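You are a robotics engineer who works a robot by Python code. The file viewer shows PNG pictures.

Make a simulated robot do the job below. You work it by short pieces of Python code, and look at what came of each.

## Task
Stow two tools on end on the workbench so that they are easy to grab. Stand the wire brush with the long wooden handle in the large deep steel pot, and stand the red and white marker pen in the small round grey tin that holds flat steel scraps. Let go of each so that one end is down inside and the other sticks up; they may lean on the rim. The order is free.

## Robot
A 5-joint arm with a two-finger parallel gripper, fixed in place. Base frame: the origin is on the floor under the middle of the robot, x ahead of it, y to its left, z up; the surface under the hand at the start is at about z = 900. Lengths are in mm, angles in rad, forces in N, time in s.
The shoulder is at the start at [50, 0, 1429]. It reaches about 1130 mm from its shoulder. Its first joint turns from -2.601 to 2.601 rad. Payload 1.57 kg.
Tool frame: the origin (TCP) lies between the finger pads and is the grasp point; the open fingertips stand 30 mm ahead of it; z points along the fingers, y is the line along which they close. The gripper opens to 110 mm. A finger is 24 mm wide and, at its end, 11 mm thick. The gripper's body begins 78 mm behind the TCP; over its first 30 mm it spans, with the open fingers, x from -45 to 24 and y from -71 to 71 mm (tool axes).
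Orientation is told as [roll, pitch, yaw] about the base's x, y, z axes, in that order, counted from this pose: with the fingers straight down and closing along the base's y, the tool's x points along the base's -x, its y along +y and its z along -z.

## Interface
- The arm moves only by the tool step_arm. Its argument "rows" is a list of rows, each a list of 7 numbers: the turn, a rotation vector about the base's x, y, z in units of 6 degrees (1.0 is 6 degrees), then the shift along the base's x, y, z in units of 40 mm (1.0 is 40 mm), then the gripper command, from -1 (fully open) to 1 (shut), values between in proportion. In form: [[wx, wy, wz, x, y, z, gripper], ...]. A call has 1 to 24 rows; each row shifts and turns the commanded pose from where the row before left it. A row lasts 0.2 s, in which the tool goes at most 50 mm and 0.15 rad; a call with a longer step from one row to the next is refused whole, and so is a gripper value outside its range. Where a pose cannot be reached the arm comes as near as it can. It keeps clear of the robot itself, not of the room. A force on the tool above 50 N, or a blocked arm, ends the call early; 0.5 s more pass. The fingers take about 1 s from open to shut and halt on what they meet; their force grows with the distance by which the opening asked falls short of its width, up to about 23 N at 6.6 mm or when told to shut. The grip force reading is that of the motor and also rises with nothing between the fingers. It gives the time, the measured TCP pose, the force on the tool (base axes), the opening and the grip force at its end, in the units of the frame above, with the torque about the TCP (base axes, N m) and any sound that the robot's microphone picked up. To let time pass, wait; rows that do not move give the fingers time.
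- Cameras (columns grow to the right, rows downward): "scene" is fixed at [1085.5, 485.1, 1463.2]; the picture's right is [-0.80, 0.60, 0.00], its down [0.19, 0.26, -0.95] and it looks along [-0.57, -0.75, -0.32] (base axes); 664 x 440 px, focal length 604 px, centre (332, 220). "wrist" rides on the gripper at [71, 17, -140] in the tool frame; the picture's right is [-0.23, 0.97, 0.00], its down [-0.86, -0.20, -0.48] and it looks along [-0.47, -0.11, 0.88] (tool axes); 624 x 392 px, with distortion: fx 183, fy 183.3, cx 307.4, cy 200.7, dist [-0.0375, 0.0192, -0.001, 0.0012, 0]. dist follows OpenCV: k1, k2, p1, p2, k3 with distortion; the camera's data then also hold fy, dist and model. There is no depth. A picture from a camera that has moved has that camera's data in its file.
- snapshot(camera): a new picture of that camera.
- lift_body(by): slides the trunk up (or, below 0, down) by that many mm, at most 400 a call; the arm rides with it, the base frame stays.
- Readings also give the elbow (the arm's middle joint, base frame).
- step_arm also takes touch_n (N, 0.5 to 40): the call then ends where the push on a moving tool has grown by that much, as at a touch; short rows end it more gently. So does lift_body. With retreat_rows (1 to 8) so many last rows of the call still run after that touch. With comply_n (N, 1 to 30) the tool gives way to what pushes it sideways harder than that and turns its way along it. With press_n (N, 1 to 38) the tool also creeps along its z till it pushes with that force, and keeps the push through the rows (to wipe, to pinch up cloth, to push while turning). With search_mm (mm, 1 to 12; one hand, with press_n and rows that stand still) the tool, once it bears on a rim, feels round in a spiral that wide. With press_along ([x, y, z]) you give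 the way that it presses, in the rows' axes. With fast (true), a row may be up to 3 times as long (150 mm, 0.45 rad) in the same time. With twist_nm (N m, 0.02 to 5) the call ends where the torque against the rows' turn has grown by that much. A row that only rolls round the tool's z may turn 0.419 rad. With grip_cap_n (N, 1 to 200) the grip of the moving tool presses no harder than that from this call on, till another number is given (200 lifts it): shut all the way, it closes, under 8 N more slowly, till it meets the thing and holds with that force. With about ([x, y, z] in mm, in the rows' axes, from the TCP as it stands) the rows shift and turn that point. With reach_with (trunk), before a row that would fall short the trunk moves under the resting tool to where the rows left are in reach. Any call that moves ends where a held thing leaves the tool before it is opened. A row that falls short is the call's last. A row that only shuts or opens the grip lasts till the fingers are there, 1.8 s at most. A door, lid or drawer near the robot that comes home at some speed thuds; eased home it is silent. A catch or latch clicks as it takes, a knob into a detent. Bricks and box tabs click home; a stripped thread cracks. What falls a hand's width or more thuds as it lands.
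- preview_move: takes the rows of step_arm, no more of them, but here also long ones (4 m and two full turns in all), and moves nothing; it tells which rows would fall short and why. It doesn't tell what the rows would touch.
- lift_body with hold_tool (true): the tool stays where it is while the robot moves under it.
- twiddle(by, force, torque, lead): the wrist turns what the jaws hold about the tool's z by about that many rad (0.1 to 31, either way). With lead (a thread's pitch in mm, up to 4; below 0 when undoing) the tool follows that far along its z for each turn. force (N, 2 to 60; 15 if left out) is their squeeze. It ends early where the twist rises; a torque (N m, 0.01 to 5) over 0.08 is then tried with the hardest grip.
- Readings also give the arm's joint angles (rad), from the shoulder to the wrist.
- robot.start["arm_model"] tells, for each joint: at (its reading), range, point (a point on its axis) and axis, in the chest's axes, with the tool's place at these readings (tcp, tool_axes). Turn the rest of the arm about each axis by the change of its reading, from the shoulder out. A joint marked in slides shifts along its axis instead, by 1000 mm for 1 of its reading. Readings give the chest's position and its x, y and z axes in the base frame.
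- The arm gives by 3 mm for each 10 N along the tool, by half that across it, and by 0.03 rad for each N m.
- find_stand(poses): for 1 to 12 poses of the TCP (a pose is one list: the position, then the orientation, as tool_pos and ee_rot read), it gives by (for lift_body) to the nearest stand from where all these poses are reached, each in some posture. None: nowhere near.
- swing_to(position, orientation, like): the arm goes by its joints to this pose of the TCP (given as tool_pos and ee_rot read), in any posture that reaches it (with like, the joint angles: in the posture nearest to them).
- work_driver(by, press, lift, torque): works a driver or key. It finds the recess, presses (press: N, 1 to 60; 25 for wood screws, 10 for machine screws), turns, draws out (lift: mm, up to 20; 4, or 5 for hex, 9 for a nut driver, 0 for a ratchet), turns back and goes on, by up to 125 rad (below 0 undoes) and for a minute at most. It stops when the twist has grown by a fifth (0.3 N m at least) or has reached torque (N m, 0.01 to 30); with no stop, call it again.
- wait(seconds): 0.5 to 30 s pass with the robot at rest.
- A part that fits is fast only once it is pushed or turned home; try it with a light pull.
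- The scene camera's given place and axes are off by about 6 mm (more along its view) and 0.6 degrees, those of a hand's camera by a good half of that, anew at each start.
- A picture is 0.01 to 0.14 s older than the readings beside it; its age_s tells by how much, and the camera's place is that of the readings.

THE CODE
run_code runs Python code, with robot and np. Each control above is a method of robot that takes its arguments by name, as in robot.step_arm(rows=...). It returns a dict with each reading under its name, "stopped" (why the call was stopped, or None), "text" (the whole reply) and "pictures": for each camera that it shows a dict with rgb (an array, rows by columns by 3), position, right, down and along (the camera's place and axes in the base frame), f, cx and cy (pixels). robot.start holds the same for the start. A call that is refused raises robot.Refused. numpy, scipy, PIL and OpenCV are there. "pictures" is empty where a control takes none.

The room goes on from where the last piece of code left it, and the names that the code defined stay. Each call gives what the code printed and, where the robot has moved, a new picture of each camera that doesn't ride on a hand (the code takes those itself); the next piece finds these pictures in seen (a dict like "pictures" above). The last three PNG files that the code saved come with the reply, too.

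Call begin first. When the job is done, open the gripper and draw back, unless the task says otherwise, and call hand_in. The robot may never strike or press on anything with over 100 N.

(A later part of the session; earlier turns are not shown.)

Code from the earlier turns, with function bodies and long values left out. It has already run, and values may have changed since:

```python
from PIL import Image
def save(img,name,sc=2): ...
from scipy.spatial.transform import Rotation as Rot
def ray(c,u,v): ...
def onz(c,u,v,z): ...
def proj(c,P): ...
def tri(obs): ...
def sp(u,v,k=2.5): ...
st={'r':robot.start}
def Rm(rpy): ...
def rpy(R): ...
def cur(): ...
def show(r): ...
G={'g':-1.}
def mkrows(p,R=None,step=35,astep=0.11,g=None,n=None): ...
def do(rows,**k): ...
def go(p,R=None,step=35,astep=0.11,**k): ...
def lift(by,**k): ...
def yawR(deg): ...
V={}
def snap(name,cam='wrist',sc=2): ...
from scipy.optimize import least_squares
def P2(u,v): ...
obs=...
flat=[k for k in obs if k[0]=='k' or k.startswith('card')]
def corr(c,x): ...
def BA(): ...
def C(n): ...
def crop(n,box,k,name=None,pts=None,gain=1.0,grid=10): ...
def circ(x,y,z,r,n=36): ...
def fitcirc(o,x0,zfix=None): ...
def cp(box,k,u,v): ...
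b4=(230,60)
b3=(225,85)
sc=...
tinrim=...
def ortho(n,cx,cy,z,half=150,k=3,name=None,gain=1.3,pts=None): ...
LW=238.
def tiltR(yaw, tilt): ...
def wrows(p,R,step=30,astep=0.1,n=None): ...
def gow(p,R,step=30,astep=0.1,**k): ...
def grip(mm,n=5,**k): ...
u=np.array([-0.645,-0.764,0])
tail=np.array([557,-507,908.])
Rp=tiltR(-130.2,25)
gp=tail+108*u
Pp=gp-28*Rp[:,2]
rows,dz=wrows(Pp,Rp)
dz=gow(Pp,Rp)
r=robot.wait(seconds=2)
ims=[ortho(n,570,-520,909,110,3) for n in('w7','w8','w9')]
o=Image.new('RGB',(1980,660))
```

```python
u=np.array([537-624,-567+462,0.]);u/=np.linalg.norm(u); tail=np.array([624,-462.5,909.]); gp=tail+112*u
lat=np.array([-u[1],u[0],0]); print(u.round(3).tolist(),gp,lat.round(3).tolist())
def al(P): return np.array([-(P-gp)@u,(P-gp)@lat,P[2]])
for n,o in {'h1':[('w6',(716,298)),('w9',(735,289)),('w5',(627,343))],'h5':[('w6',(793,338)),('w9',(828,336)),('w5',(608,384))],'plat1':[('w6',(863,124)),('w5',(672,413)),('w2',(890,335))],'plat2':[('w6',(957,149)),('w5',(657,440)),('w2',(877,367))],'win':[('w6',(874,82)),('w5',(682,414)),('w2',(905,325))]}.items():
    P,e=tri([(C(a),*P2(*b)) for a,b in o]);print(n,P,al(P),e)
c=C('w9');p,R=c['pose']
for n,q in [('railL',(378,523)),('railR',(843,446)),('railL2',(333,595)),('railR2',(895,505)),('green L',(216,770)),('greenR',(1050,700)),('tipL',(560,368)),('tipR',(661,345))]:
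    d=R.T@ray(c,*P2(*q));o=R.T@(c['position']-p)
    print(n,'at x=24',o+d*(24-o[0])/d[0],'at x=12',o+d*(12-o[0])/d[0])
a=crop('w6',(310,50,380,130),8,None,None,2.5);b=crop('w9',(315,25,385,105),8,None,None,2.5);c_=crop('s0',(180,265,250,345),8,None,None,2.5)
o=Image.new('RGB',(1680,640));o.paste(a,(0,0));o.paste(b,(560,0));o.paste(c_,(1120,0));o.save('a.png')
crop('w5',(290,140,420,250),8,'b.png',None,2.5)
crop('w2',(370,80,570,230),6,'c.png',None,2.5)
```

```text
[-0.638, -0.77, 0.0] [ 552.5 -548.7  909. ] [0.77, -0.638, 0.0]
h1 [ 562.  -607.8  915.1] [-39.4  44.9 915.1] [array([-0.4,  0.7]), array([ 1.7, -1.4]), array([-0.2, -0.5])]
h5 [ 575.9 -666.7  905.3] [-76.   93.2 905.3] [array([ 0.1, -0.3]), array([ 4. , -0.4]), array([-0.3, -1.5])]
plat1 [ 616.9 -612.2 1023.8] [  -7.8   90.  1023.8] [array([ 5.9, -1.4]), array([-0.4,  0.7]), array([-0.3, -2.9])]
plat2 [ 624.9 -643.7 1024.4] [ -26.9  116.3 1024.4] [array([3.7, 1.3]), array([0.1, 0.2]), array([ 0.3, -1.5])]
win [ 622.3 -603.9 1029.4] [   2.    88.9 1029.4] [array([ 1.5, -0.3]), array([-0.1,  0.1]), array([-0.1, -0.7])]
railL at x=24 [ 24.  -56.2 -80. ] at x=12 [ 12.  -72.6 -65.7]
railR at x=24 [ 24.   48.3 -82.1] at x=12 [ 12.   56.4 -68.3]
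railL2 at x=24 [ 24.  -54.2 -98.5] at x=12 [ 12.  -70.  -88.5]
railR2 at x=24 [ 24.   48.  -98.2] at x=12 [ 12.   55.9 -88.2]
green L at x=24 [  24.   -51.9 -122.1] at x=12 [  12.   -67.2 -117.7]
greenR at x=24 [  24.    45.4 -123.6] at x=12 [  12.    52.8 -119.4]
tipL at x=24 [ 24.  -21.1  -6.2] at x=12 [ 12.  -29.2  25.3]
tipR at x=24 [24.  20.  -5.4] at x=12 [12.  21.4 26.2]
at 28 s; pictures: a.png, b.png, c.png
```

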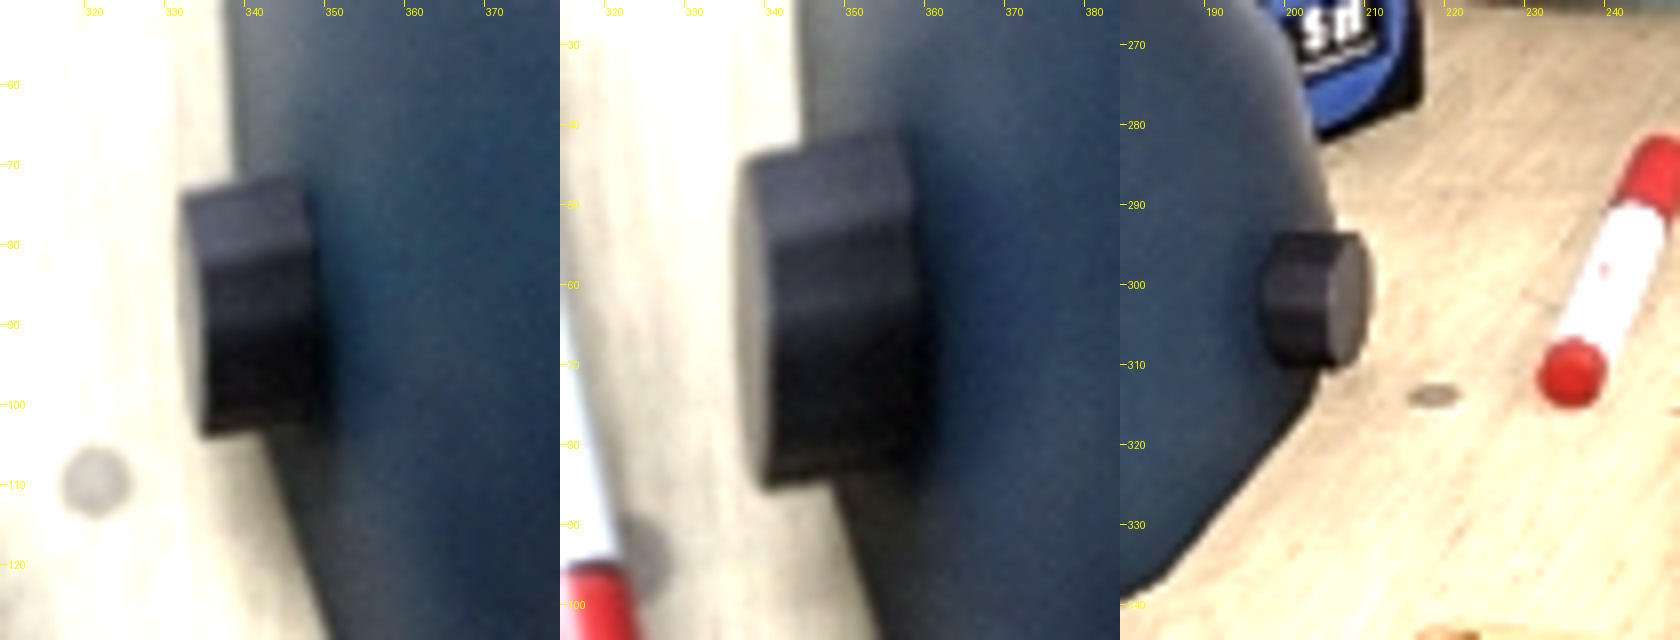

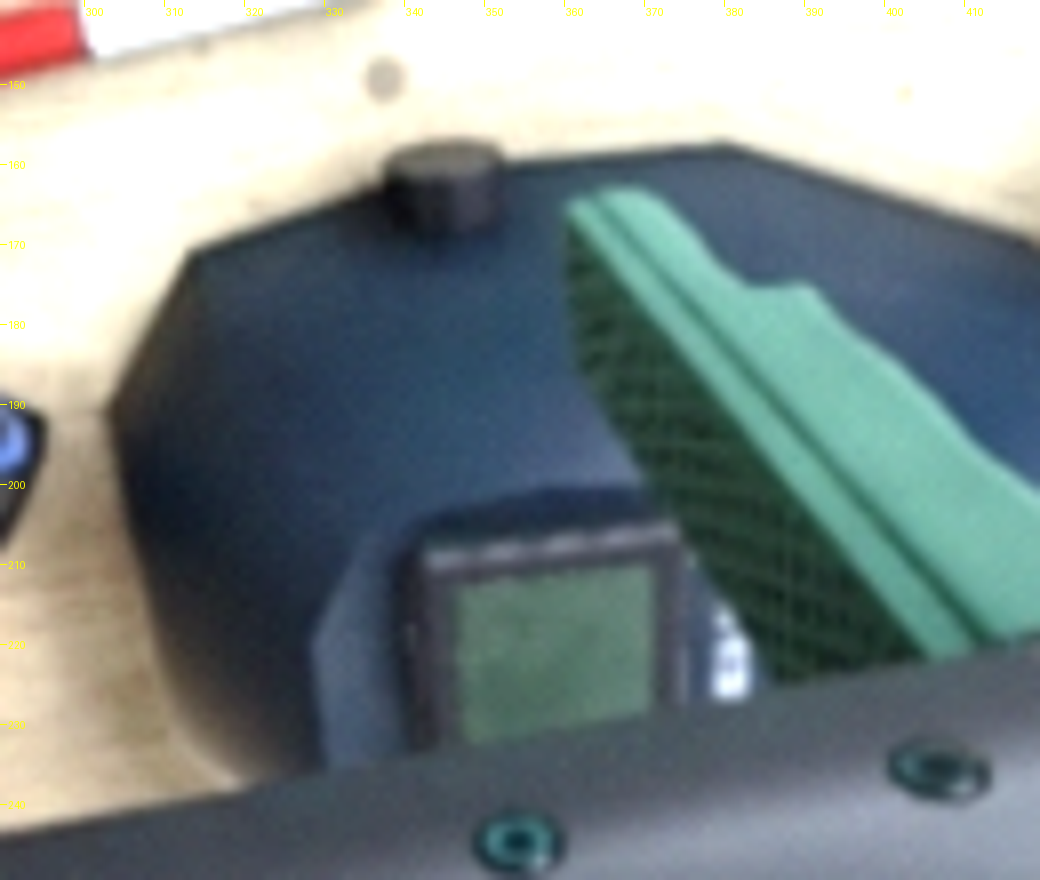

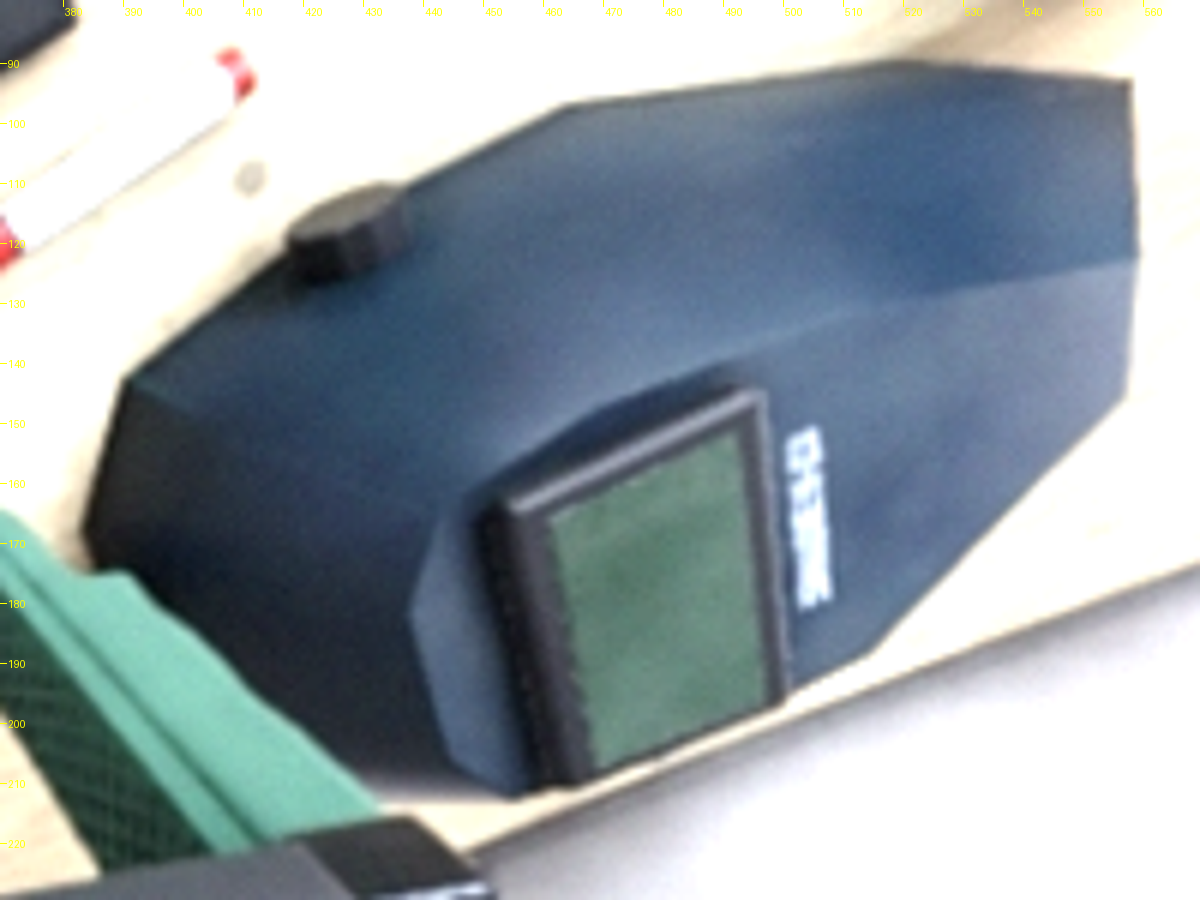

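```python
def add(n,v,p): obs[n].append((v,P2(*p)))
for n,v,p in [('kA','w6',(643,220)),('kB','w6',(482,245)),('kB','w7',(442,216)),('kB','w8',(426,203)),('kB','w9',(449,221)),('card2','w6',(375,308)),('card1','w6',(405,465)),('card4','w6',(325,477)),('card3','w6',(290,323)),('card2','w9',(321,298)),('card1','w9',(358,487)),('card4','w9',(262,499)),('card3','w9',(222,315)),('card2','w8',(285,289)),('card1','w8',(327,501)),('card4','w8',(218,514)),('card3','w8',(171,308)),('kA','w5',(676,299)),('kB','w5',(670,180)),('kC','w5',(481,142)),('kD','w5',(511,247)),('card1','w5',(493,101)),('card2','w5',(625,68)),('kD','w4',(982,135)),('kD','w6',(444,486)),('stamp','w6',(422,74)),('stamp','w5',(755,176))]: add(n,v,p)
def BA():
    names=list(obs)
    x0=np.concatenate([np.zeros(12),[900]]+[tri([(V[a],*b) for a,b in obs[n]])[0] for n in names])
    def f(x):
        r=[x[:3]/0.005,x[3:6]/2.5,x[6:9]/0.008,x[9:12]/8,[(x[12]-901)/1.0]]
        Cc={k:corr(V[k],x) for k in set(a for n in names for a,b in obs[n])}
        c=Cc['w9'];p,R=c['pose'];o=R.T@(c['position']-p)
        def at(q,xx):
            d=R.T@ray(c,*P2(*q)); return o+d*(xx-o[0])/d[0]
        for a,b,xx in [((378,523),(843,446),24),((560,368),(661,345),12),((500,380),(724,331),12)]:
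            A,B=at(a,xx),at(b,xx); r.append([(A[1]+B[1])/2.])
        for i,n in enumerate(names):
            P=x[13+3*i:16+3*i]
            for a,b in obs[n]: r.append((proj(Cc[a],P)[0]-b)/0.7)
            if n in flat: r.append([(P[2]-x[12])/0.5])
        return np.concatenate(r)
    o=least_squares(f,x0,loss='soft_l1',x_scale='jac')
    x=o.x
    print('wrist',np.degrees(x[:3]).round(2).tolist(),x[3:6],'scene',np.degrees(x[6:9]).round(2).tolist(),x[9:12],'table',x[12],'sym',f(x)[13:16])
    for i,n in enumerate(names):
        P=x[13+3*i:16+3*i]
        print(n,P,[(a,(proj(corr(V[a],x),P)[0]-b).round(1).tolist()) for a,b in obs[n]])
    return x[:13]
X=BA()
ortho('w9',570,-520,910,100,5,'b.png',pts=[tail,gp])
```

```text
wrist [0.21, -0.08, -0.04] [ 0.7 -2.3 -2.4] scene [0.65, 0.39, 0.32] [ 4.9  1.2 24.3] table 900.27204316618 sym [-0.9 -1.3 -2.2]
kA [ 580.5 -534.5  900.2] [('w0', [-0.0, -0.1]), ('w2', [0.2, 0.1]), ('w3', [0.8, -0.3]), ('s0', [0.2, 0.5]), ('w1', [-0.3, 1.0]), ('w6', [0.0, 0.5]), ('w5', [-0.4, -0.0])]
kB [ 497.1 -446.7  900.2] [('w0', [-0.1, 0.5]), ('w1', [-0.2, 0.1]), ('w2', [0.1, -0.2]), ('w6', [0.2, 0.0]), ('w7', [-0.2, 0.1]), ('w8', [-0.7, 0.3]), ('w9', [0.4, -0.5]), ('w5', [-0.4, 0.0])]
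kC [ 325.9 -531.6  900.1] [('w1', [-0.9, 0.2]), ('w2', [0.1, -0.0]), ('w3', [0.7, -0.2]), ('w5', [-0.2, -0.1])]
kD [ 393.2 -600.4  900.3] [('w2', [-1.3, -0.4]), ('w3', [-0.7, -0.5]), ('w5', [-2.2, -0.6]), ('w4', [0.6, 0.5]), ('w6', [58.3, -3.9])]
card1 [ 321.6 -495.4  900.4] [('w1', [-0.9, -0.4]), ('w2', [-0.1, 0.3]), ('w3', [-0.4, 0.5]), ('s0', [0.3, -0.0]), ('w6', [0.6, -0.3]), ('w9', [0.4, -0.5]), ('w8', [-1.0, -0.2]), ('w5', [0.3, 0.0])]
card2 [ 407.5 -403.4  900.3] [('w1', [-0.6, -0.8]), ('s0', [-0.2, 0.1]), ('w6', [0.4, -0.1]), ('w9', [0.7, -0.7]), ('w8', [-0.8, 0.3]), ('w5', [-0.0, 0.1])]
card3 [ 353.7 -350.8  900.3] [('w1', [-0.4, -0.4]), ('s0', [-0.4, 0.3]), ('w6', [0.9, -0.1]), ('w9', [0.1, -0.5]), ('w8', [-0.4, 0.4])]
card4 [ 267.  -444.1  900.2] [('w1', [-0.2, 0.0]), ('s0', [0.3, 0.1]), ('w2', [0.1, 0.8]), ('w6', [-0.3, -0.5]), ('w9', [0.2, -0.3]), ('w8', [-0.4, 0.3])]
kE [ 447.1 -287.6  900.2] [('w1', [0.1, 0.1]), ('s0', [0.1, -0.2])]
kF [ 553.8 -182.6  900.3] [('w1', [0.1, -0.5]), ('s0', [-0.2, -0.1]), ('w0', [-0.3, 0.1])]
kG [ 598.6 -222.5  900.3] [('w1', [-0.3, -0.3]), ('s0', [-0.1, 0.0]), ('w0', [0.1, 0.2])]
stamp [ 548.9 -407.7  972.4] [('w0', [0.1, 1.9]), ('w1', [-0.2, 0.5]), ('s0', [-0.2, -0.6]), ('w6', [-0.3, 1.0]), ('w5', [0.8, -1.0])]
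copper1 [ 786.  -228.2  973.2] [('w0', [-0.2, -0.4]), ('w1', [0.3, 0.1]), ('s0', [-0.1, 0.0])]
copper2 [ 841.5 -172.7  973. ] [('w0', [0.4, -0.1]), ('w1', [-0.2, 0.1]), ('s0', [-0.1, -0.0])]
mcap [ 471.1 -607.4  910.6] [('w0', [0.2, 0.3]), ('w2', [-1.5, 0.1]), ('w3', [0.3, -0.0]), ('s0', [0.4, -0.3])]
mend [ 556.1 -508.   909.9] [('w0', [0.2, -0.2]), ('w2', [0.1, -0.4]), ('w3', [-0.1, 0.3]), ('w1', [0.1, -0.0]), ('s0', [-0.3, -0.2])]
bcap [ 938.4 -107.  1115.8] [('w0', [-0.1, 0.7]), ('s0', [0.3, 0.1])]
at 28 s; pictures: b.png
```

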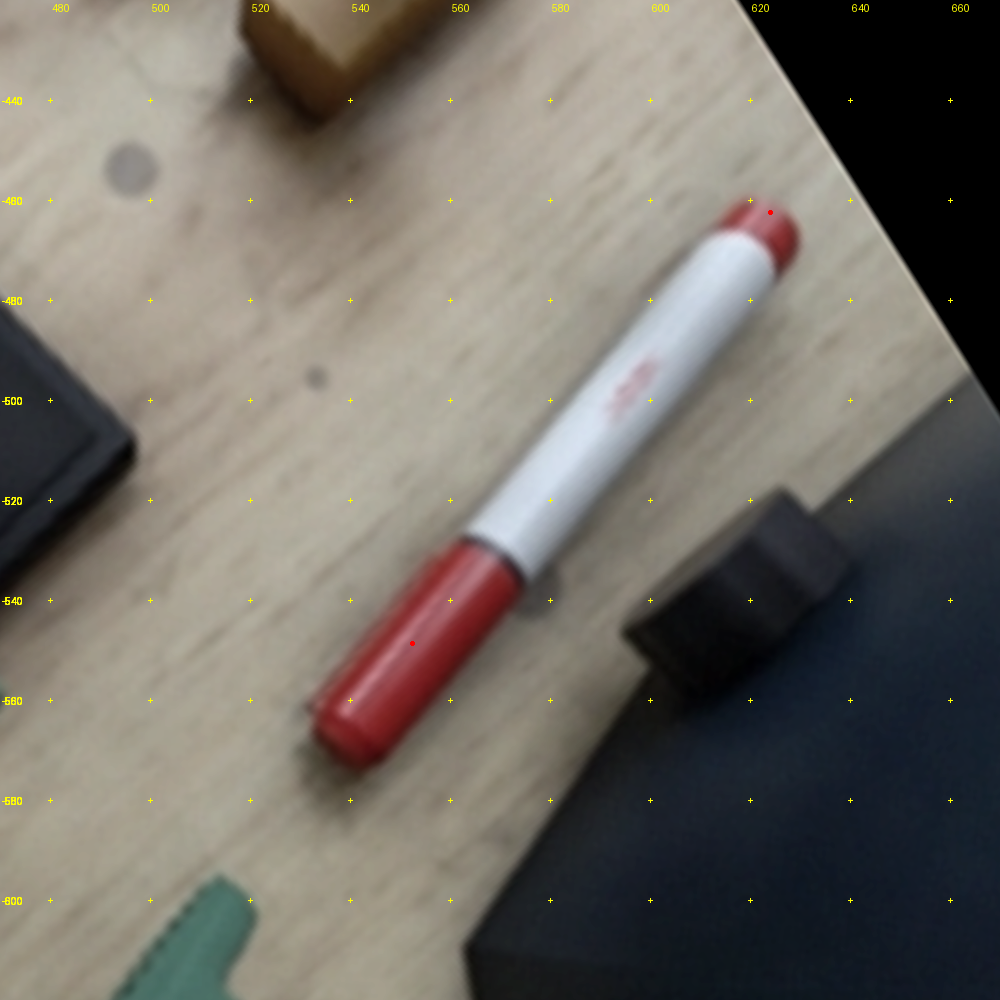

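```python
obs['kC'].append(obs['kD'].pop())
import io,contextlib
with contextlib.redirect_stdout(io.StringIO()): X=BA()
print(np.degrees(X[:3]).round(2).tolist(),X[3:6],X[12])
tail=np.array([624.5,-464,910.]); gp=tail+111*u
Rp=tiltR(-129.6,25)
Pp=gp-27.5*Rp[:,2];print(gp,Pp)
lift(15)
G['g']=1-2*36/110
gow(Pp,Rp,step=20)
snap('w10')
ortho('w10',570,-520,910,100,5,'b.png',pts=[tail,gp,cur()[0]+27.5*cur()[1][:,2]])
```

```text
[0.18, -0.03, -0.03] [ 0.5 -2.2 -2.9] 900.3514375934368
[ 553.7 -549.5  910. ] [ 546.3 -558.4  934.9]
t 28.9 pos [480.6, -597.2, 972.1] rot [-0.002, 0.437, -2.274] F [-0.5, -0.4, 1.1] T [0.02, 0.01, -0.01] gap 48.0 gf 0.1 stop None J [1.075, 0.0, 0.0, 0.248, 0.412, -1.728, 1.23] trunk [-683.0, 287.0] {}
t 30.2 pos [547.0, -558.7, 971.9] rot [-0.001, 0.439, -2.263] F [-0.1, 0.2, -1.0] T [-0.02, 0.02, -0.03] gap 35.7 gf 0.1 stop None J [0.974, 0.0, 0.0, 0.25, 0.422, -1.691, 1.314] trunk [-683.0, 287.0] {}
at 30 s; pictures: scene, w10.png, b.png
```

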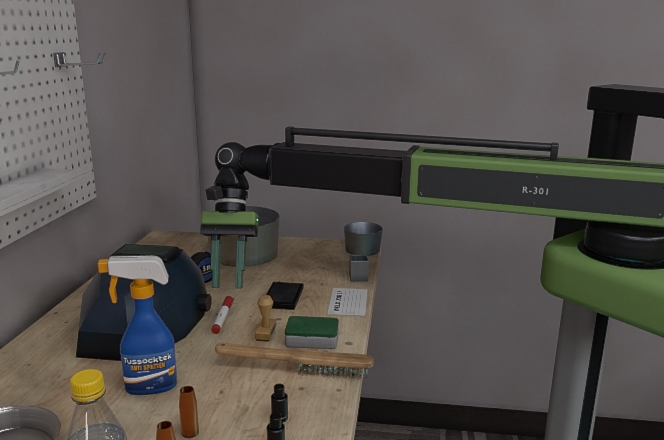

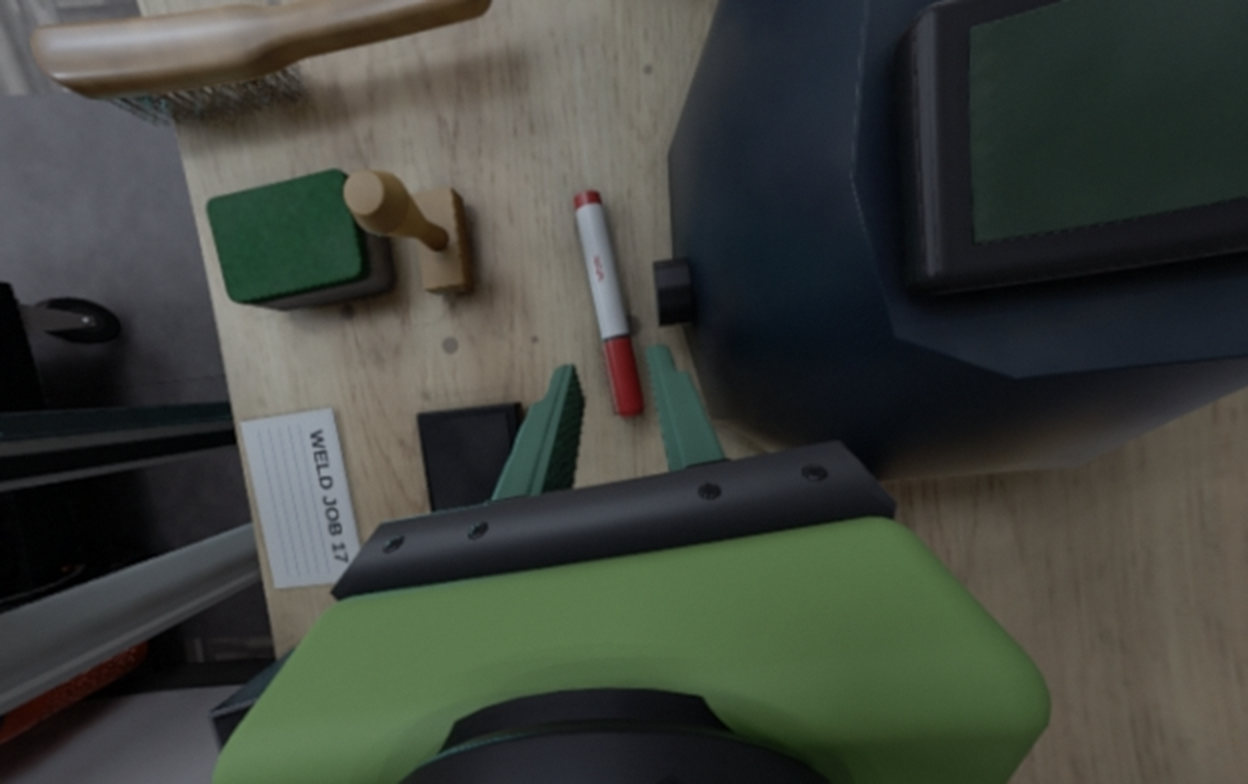

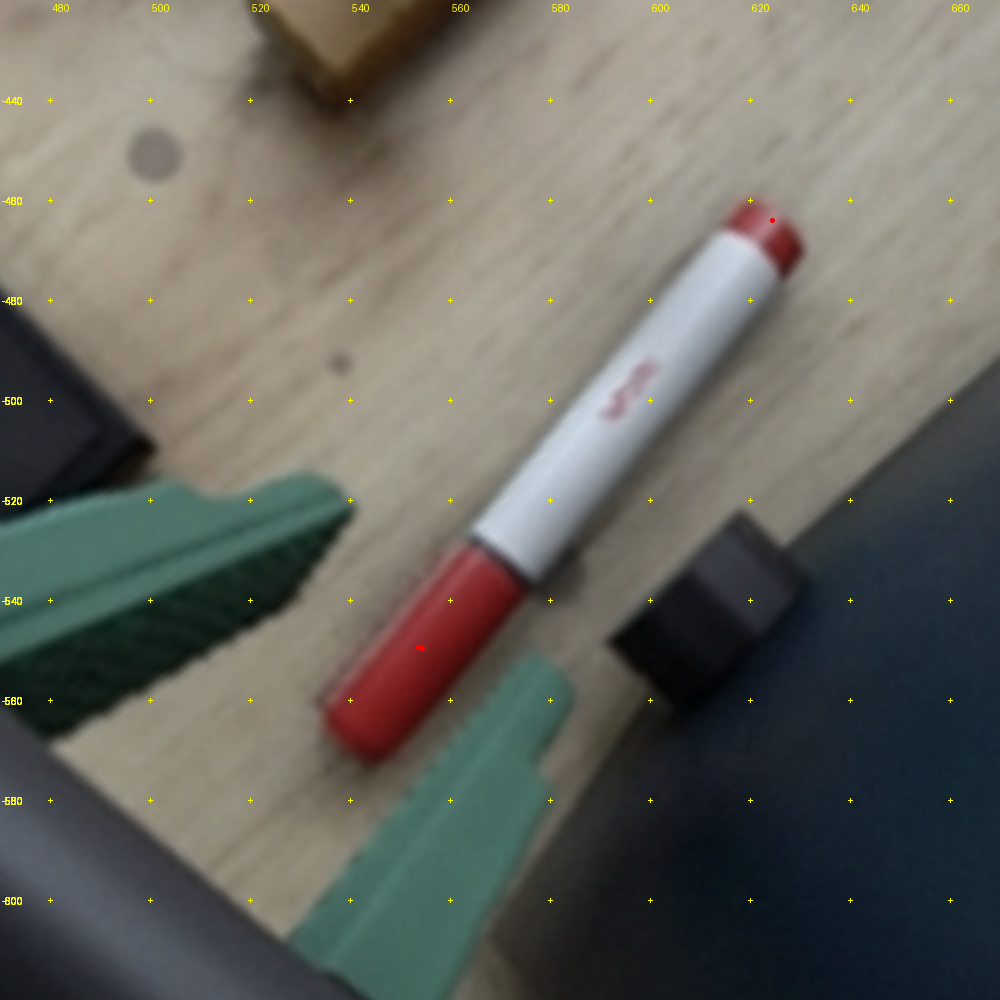

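```python
r=lift(935.3-cur()[0][2],touch_n=3)
snap('w11')
```

```text
t 33.1 pos [546.4, -557.7, 935.0] rot [0.001, 0.438, -2.263] F [0.3, 0.1, -0.6] T [-0.01, -0.02, 0.02] gap 35.7 gf 0.1 stop None J [0.974, 0.0, 0.0, 0.25, 0.422, -1.691, 1.314] trunk [-646.0, 324.0] {}
at 33 s; pictures: scene, w11.png
```

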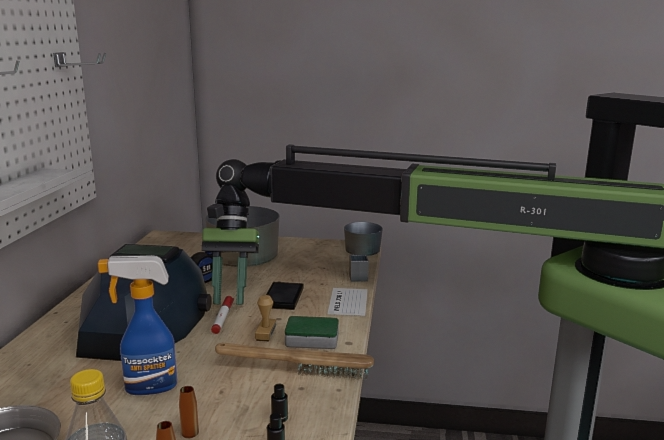

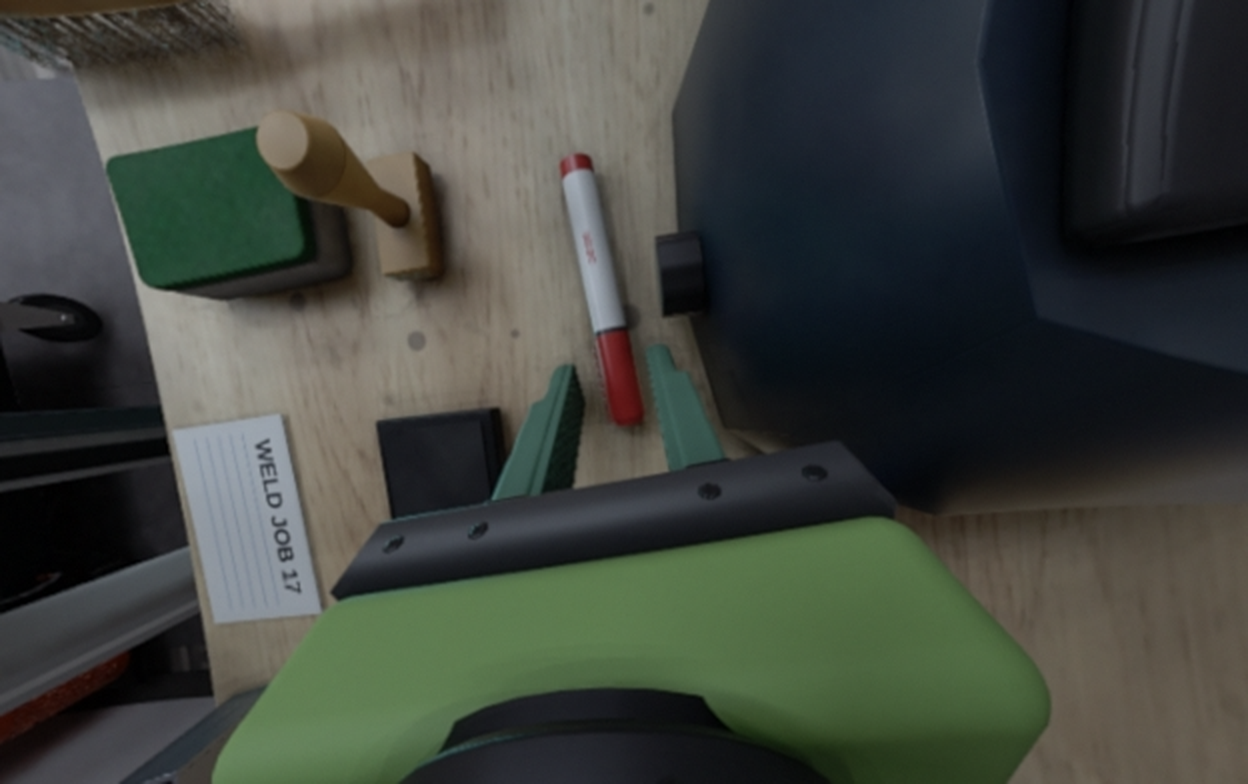

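```python
grip(22,3)
grip(0,6,grip_cap_n=15)
snap('w12')
r=lift(40)
snap('w13')
```

```text
t 34.0 pos [546.5, -558.0, 934.9] rot [0.001, 0.438, -2.263] F [0.4, -0.5, 0.2] T [-0.02, -0.01, 0.0] gap 22.0 gf 0.0 stop None J [0.974, 0.0, 0.0, 0.25, 0.422, -1.691, 1.314] trunk [-646.0, 324.0] {}
t 35.6 pos [546.5, -558.2, 934.9] rot [0.001, 0.438, -2.263] F [0.5, -0.5, -0.2] T [-0.01, 0.0, -0.01] gap 19.4 gf 12.9 stop None J [0.974, 0.0, 0.0, 0.25, 0.422, -1.691, 1.314] trunk [-646.0, 324.0] {}
t 36.7 pos [546.4, -558.4, 974.5] rot [0.001, 0.438, -2.263] F [0.2, -0.4, -0.4] T [0.03, 0.01, 0.01] gap 19.4 gf 12.9 stop None J [0.974, 0.0, 0.0, 0.25, 0.422, -1.691, 1.314] trunk [-686.0, 284.0] {}
at 37 s; pictures: scene, w12.png, w13.png
```

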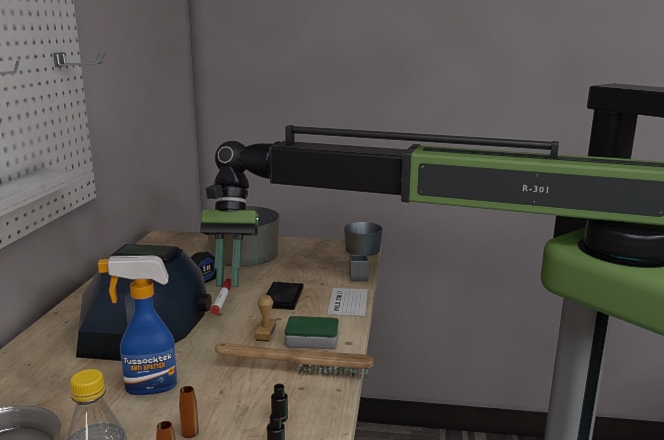

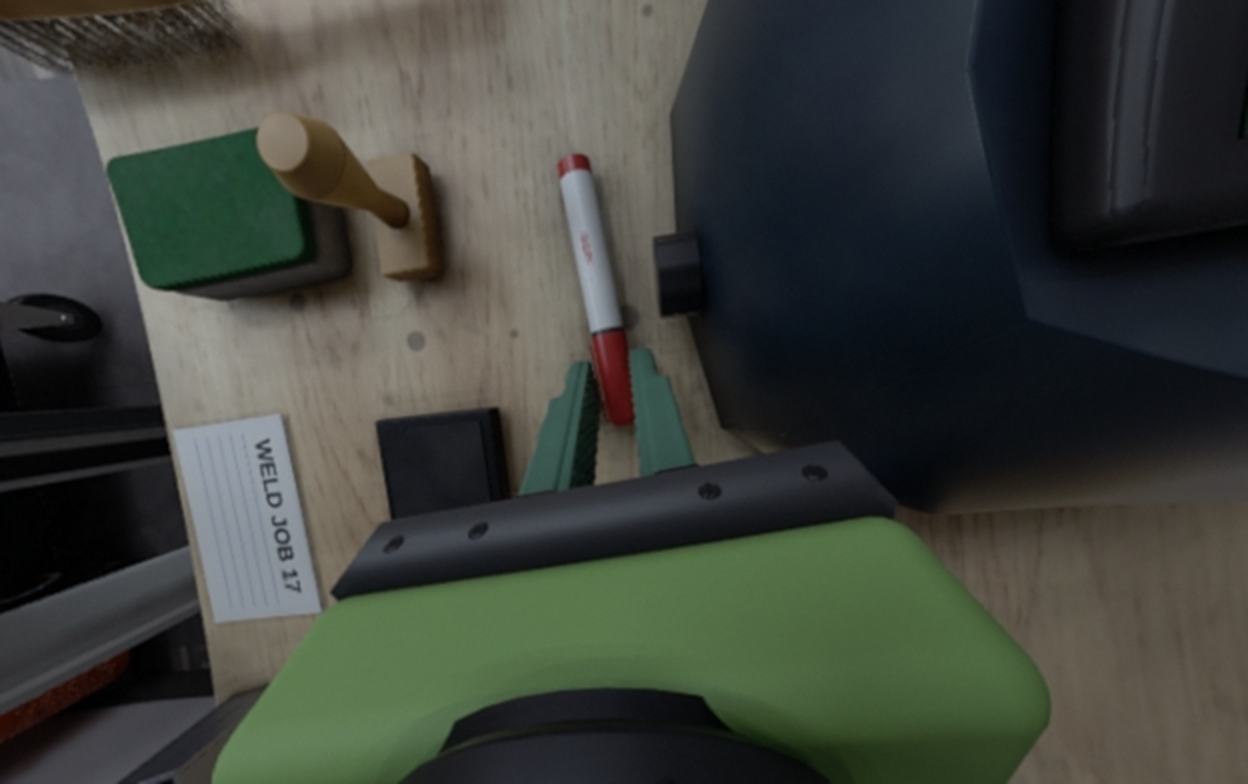

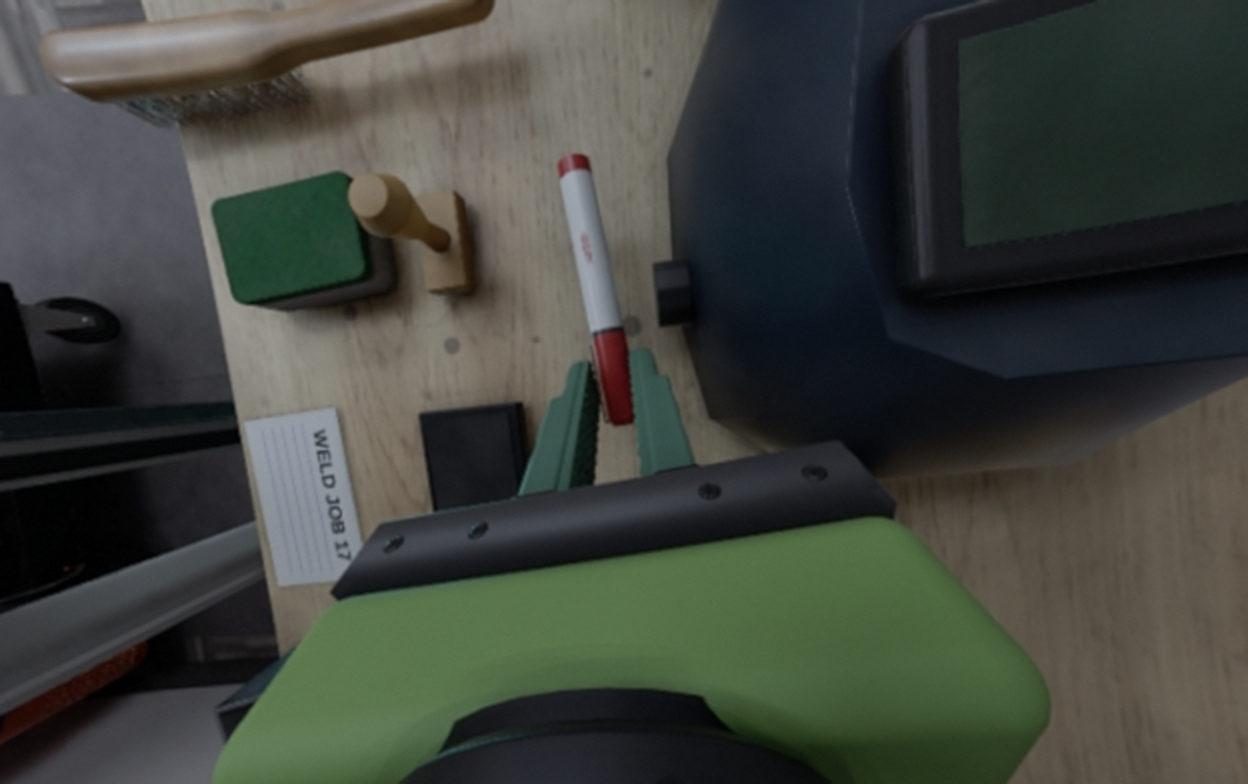

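```python
c=C('w12');p,R=c['pose']
ft=onz(c,*P2(573.5,156),910); cp_=onz(c,*P2(622,422),910)
ftT=R.T@(ft-p); cpT=R.T@(cp_-p); print(ft,cp_,ftT,cpT,np.linalg.norm(ft-cp_))
lift(215)
dl=np.array([np.cos(np.radians(-31)),np.sin(np.radians(-31)),0])
Rf=tiltR(-31,-52)
print('axis',(Rf@(cpT-ftT)/np.linalg.norm(cpT-ftT)).round(3).tolist())
foot=np.array([106.3,-643,902])+30*dl
Pf=foot-Rf@ftT; print(Pf,Pf-LW*Rf[:,2])
rows,dz=wrows(Pf,Rf);print(len(rows),dz)
print(robot.preview_move(rows=[[float(x) for x in q] for q in rows[:24]])['text'])
```

```text
[ 627.1 -464.3  910. ] [ 537.8 -566.8  910. ] [101.5   2.1  75. ] [-21.6  -1.2  17.4] 135.90533856729297
t 39.6 pos [545.4, -558.1, 1191.0] rot [0.001, 0.438, -2.263] F [-0.1, -0.7, 1.2] T [-0.03, 0.02, 0.01] gap 19.4 gf 13.0 stop None J [0.974, 0.0, 0.0, 0.25, 0.422, -1.691, 1.314] trunk [-901.0, 69.0] {}
axis [0.179, -0.136, 0.974]
[ 133.8 -662.  1028.2] [ -26.9 -565.4 1174.7]
21 -231.85314344872722
every row is in reach
at 40 s; pictures: scene
```

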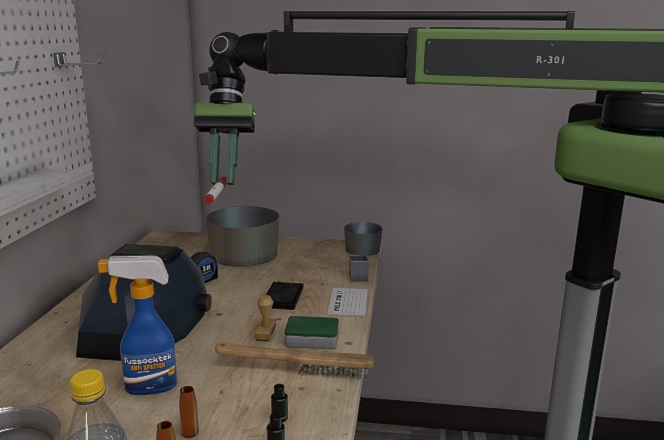

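```python
dz=gow(Pf,Rf,step=22,astep=0.075);print(dz)
snap('w14')
lift(dz+85)
snap('w15'); snap('s15','scene')
p,R=cur();print('foot',p+R@ftT,'cap',p+R@cpT)
crop('s15',(300,110,420,270),6,'a.png',[p+R@ftT,p+R@cpT],1.4)
crop('w15',(230,40,380,220),6,'b.png',np.vstack([circ(*tinrim),circ(106.3,-642.5,902,41),[p+R@ftT,foot]]),1.8)
```

```text
t 46.2 pos [134.9, -661.7, 1259.3] rot [0.0, -0.908, -0.544] F [-0.1, 1.2, 0.3] T [-0.02, 0.02, 0.01] gap 19.4 gf 13.4 stop None J [1.703, 0.0, 0.0, 0.049, 0.864, -1.248, -1.309] trunk [-901.0, 69.0] {}
-231.14747010792098
t 48.3 pos [133.9, -661.1, 1112.9] rot [-0.001, -0.909, -0.544] F [0.4, 0.1, -0.1] T [-0.02, 0.0, 0.01] gap 19.4 gf 12.8 stop None J [1.705, 0.0, 0.0, 0.049, 0.867, -1.248, -1.309] trunk [-755.0, 215.0] {}
foot [ 132.2 -657.8  986.7] cap [ 156.3 -676.1 1119.2]
at 48 s; pictures: scene, s15.png, a.png, b.png
```

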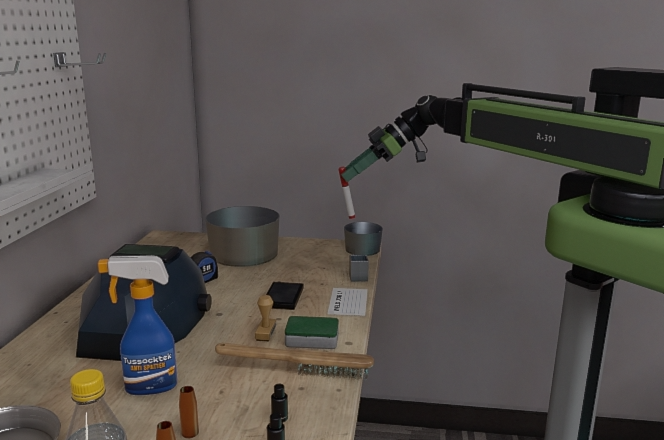

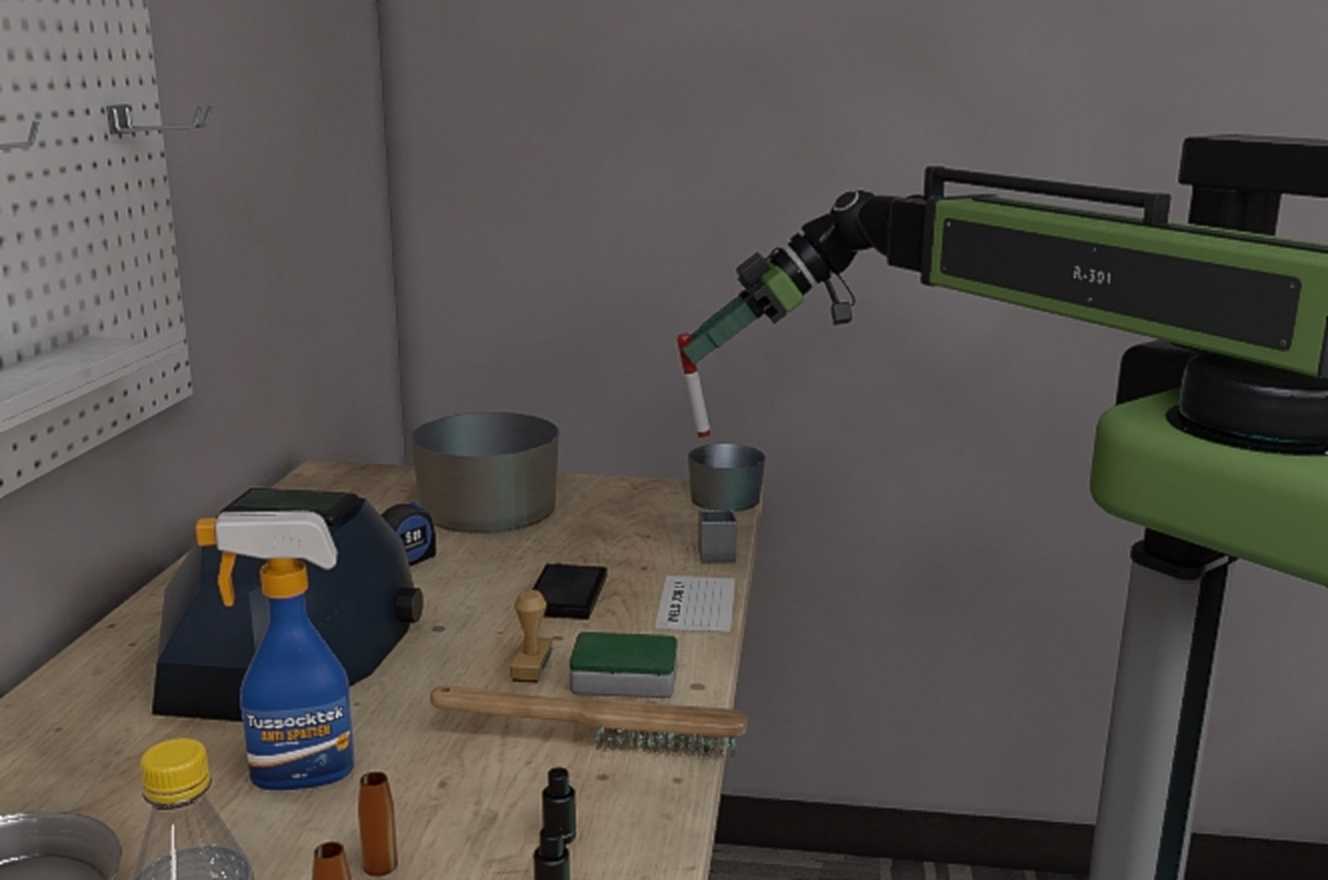

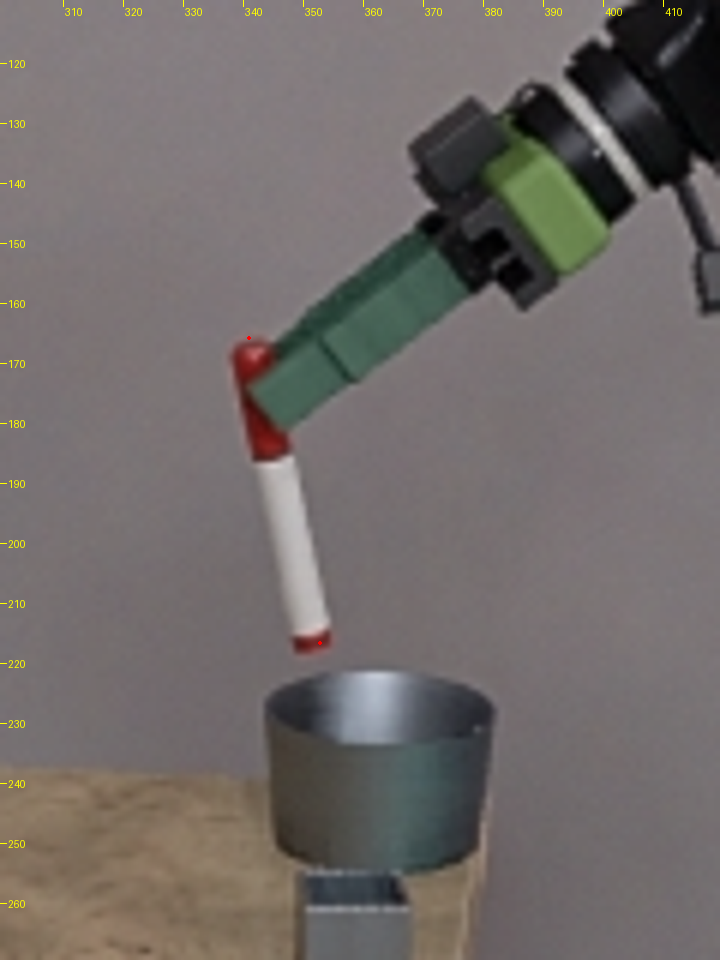

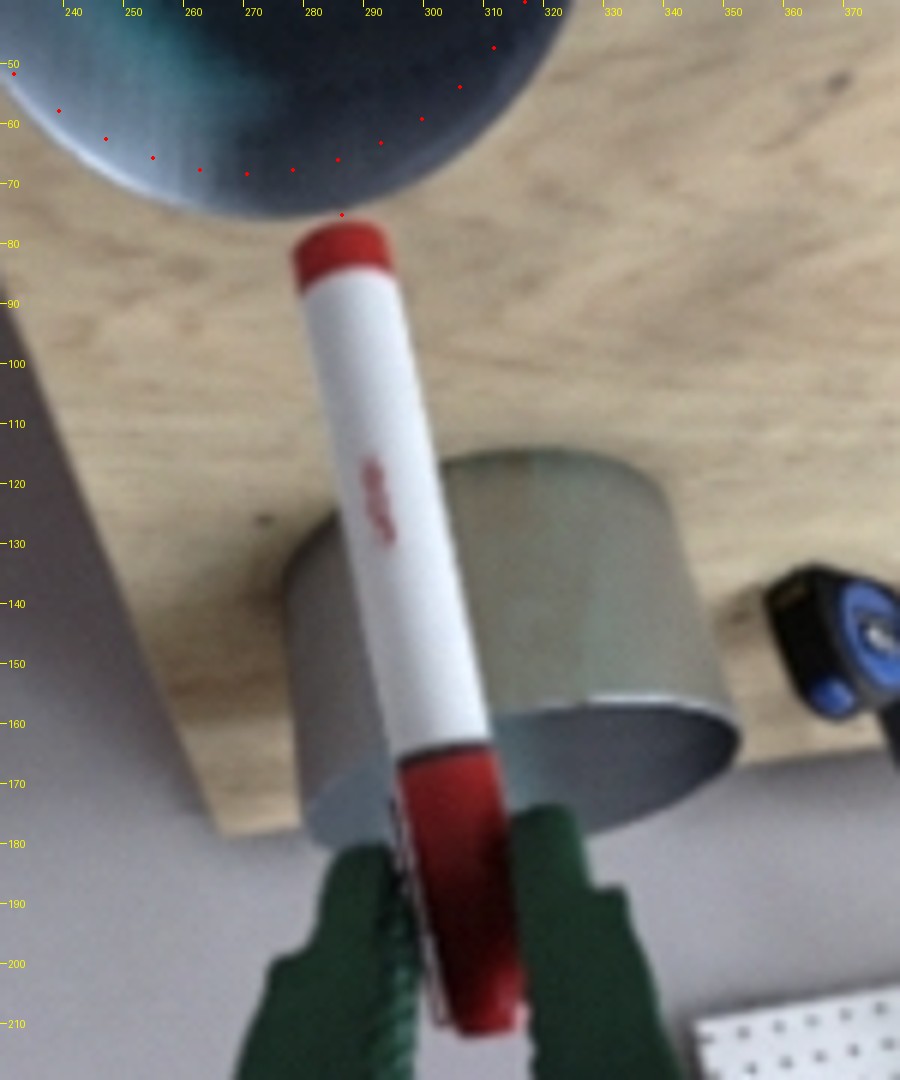

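```python
to=[('s0',[sp(860,572),sp(956,572),sp(908,555),sp(908,588)]),('w2',[P2(275,190),P2(310,152),P2(388,232),P2(350,271),P2(358,172)]),('w3',[P2(481,245),P2(583,258),P2(530,198),P2(535,307)]),('w4',[cp(b4,7,*p) for p in [(104,460),(380,191),(652,500),(390,773),(560,280),(190,680),(200,250),(590,680)]]),('w15',[cp((230,40),6,*p) for p in [(2,88),(100,175),(270,219),(400,187),(500,112),(572,5)]])]
tinrim=fitcirc(to,tinrim)
fl=fitcirc([('w4',[cp(b4,7,*p) for p in [(222,430),(400,252),(594,470),(420,655),(530,310),(280,300),(550,590)]])],[106,-643,902,41],902)
scr=np.array([onz(C('w4'),*cp(b4,7,*v[0]),905) for v in sc.values()]);print(scr)
p,R=cur()
crop('w15',(180,0,360,130),6,'b.png',np.vstack([circ(*tinrim),circ(fl[0],fl[1],902,41),scr,[p+R@ftT]]),2.2)
print(tri([(C('w15'),286.0,77.5),(C('s15'),351.2,216.8)]), p+R@ftT)
```

```text
[ 109.9 -644.4  960.6   49.6] [ 0.9  0.7 -1.6  2.5 -0.9 -1.4  0.2 -0.1 -0.6 -0.8 -0.2 -0.4 -0.4  0.7
  0.6 -1.5 -0.9 -1.  -0.3  1.1 -1.5  0.6  1.3  0.9  0.6  0.4  0.9]
[ 108.3 -642.2  902.    41.1] [-0.2  0.2 -0.1  0.2 -0.2  0.1  0. ]
[[ 107.4 -607.8  905. ]
 [ 139.9 -631.7  905. ]
 [ 131.1 -642.7  905. ]
 [  97.3 -620.4  905. ]
 [  94.1 -625.8  905. ]
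 [ 129.1 -646.   905. ]
 [ 121.5 -659.9  905. ]
 [  85.9 -640.   905. ]
 [  82.7 -644.8  905. ]
 [ 118.5 -662.2  905. ]
 [ 110.1 -675.7  905. ]
 [  78.1 -658.6  905. ]]
(array([ 134.7, -660.9,  985.9]), [array([-0. ,  0.5]), array([0.1, 0.1])]) [ 132.2 -657.8  986.7]
at 48 s; pictures: b.png
```

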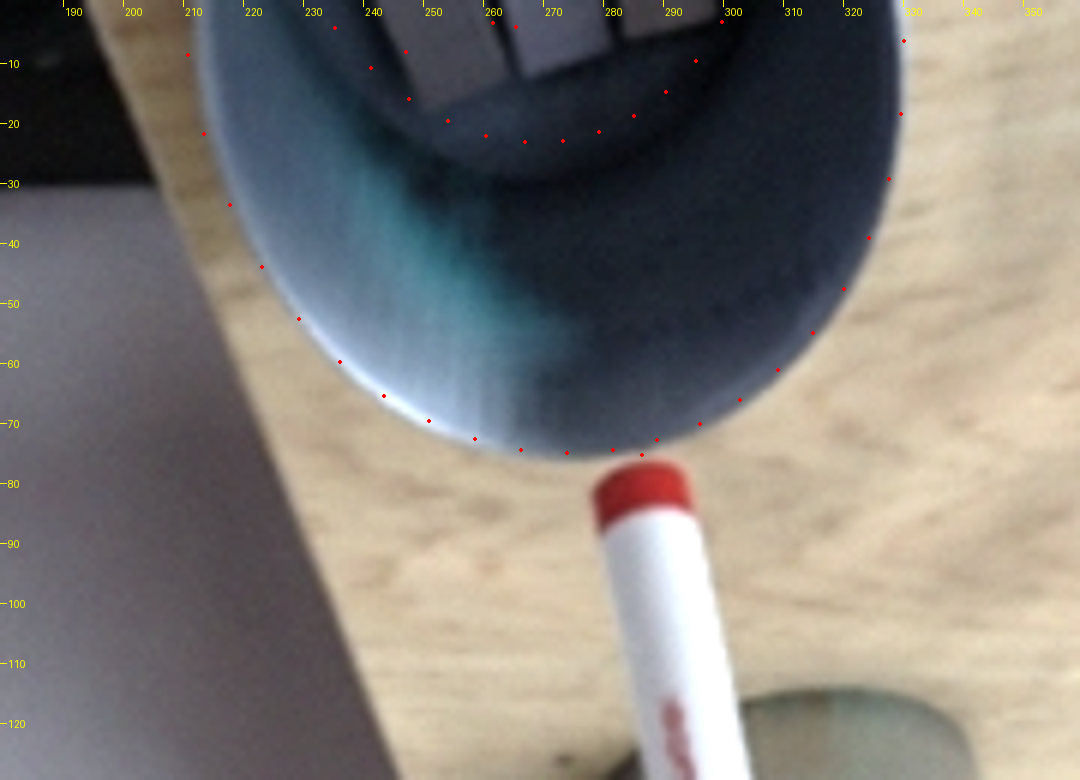

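```python
b15=(180,0)
for n,q in [('c3',(427,110)),('c2',(512,88)),('b3',(524,78)),('b2',(612,50)),('a3',(625,40)),('a2',(712,22))]:
    print(n,tri([(C('w15'),*cp(b15,6,*q)),(C('w4'),*cp(b4,7,*sc[n][0])),(C('w3'),*cp(b3,10,*sc[n][1]))]))
kk=[[580.5,-534.5,900.3],[497.1,-446.7,900.3],[325.9,-531.6,900.3],[395,-601,900.3],[321.6,-495.4,900.3],[267,-444.1,900.3]]
crop('w15',(0,0,624,392),2,'a.png',kk,1.5,50)
crop('w14',(0,0,624,392),2,'b.png',np.vstack([kk,circ(*tinrim)]),1.5,50)
```

```text
c3 (array([ 112.8, -674.4,  914.9]), [array([ 0.7, -0.9]), array([1.1, 0.4]), array([-0.9,  0.1])])
c2 (array([ 120.5, -661.3,  916.7]), [array([ 0.6, -0.7]), array([0.8, 0.6]), array([-0.6, -0.1])])
b3 (array([ 122.9, -660.1,  913.2]), [array([ 0.7, -0.8]), array([0.7, 0.9]), array([-0.5, -0.2])])
b2 (array([ 130.7, -646.6,  914.2]), [array([ 0.5, -0.7]), array([0.9, 1. ]), array([-0.6, -0.4])])
a3 (array([ 131.9, -643.4,  913.8]), [array([ 1.3, -1.1]), array([0.4, 1.1]), array([-0.5, -0. ])])
a2 (array([ 140.7, -631.4,  913.9]), [array([ 1.2, -1.1]), array([0.5, 0.1]), array([-0.5,  0.6])])
at 48 s; pictures: a.png, b.png
```

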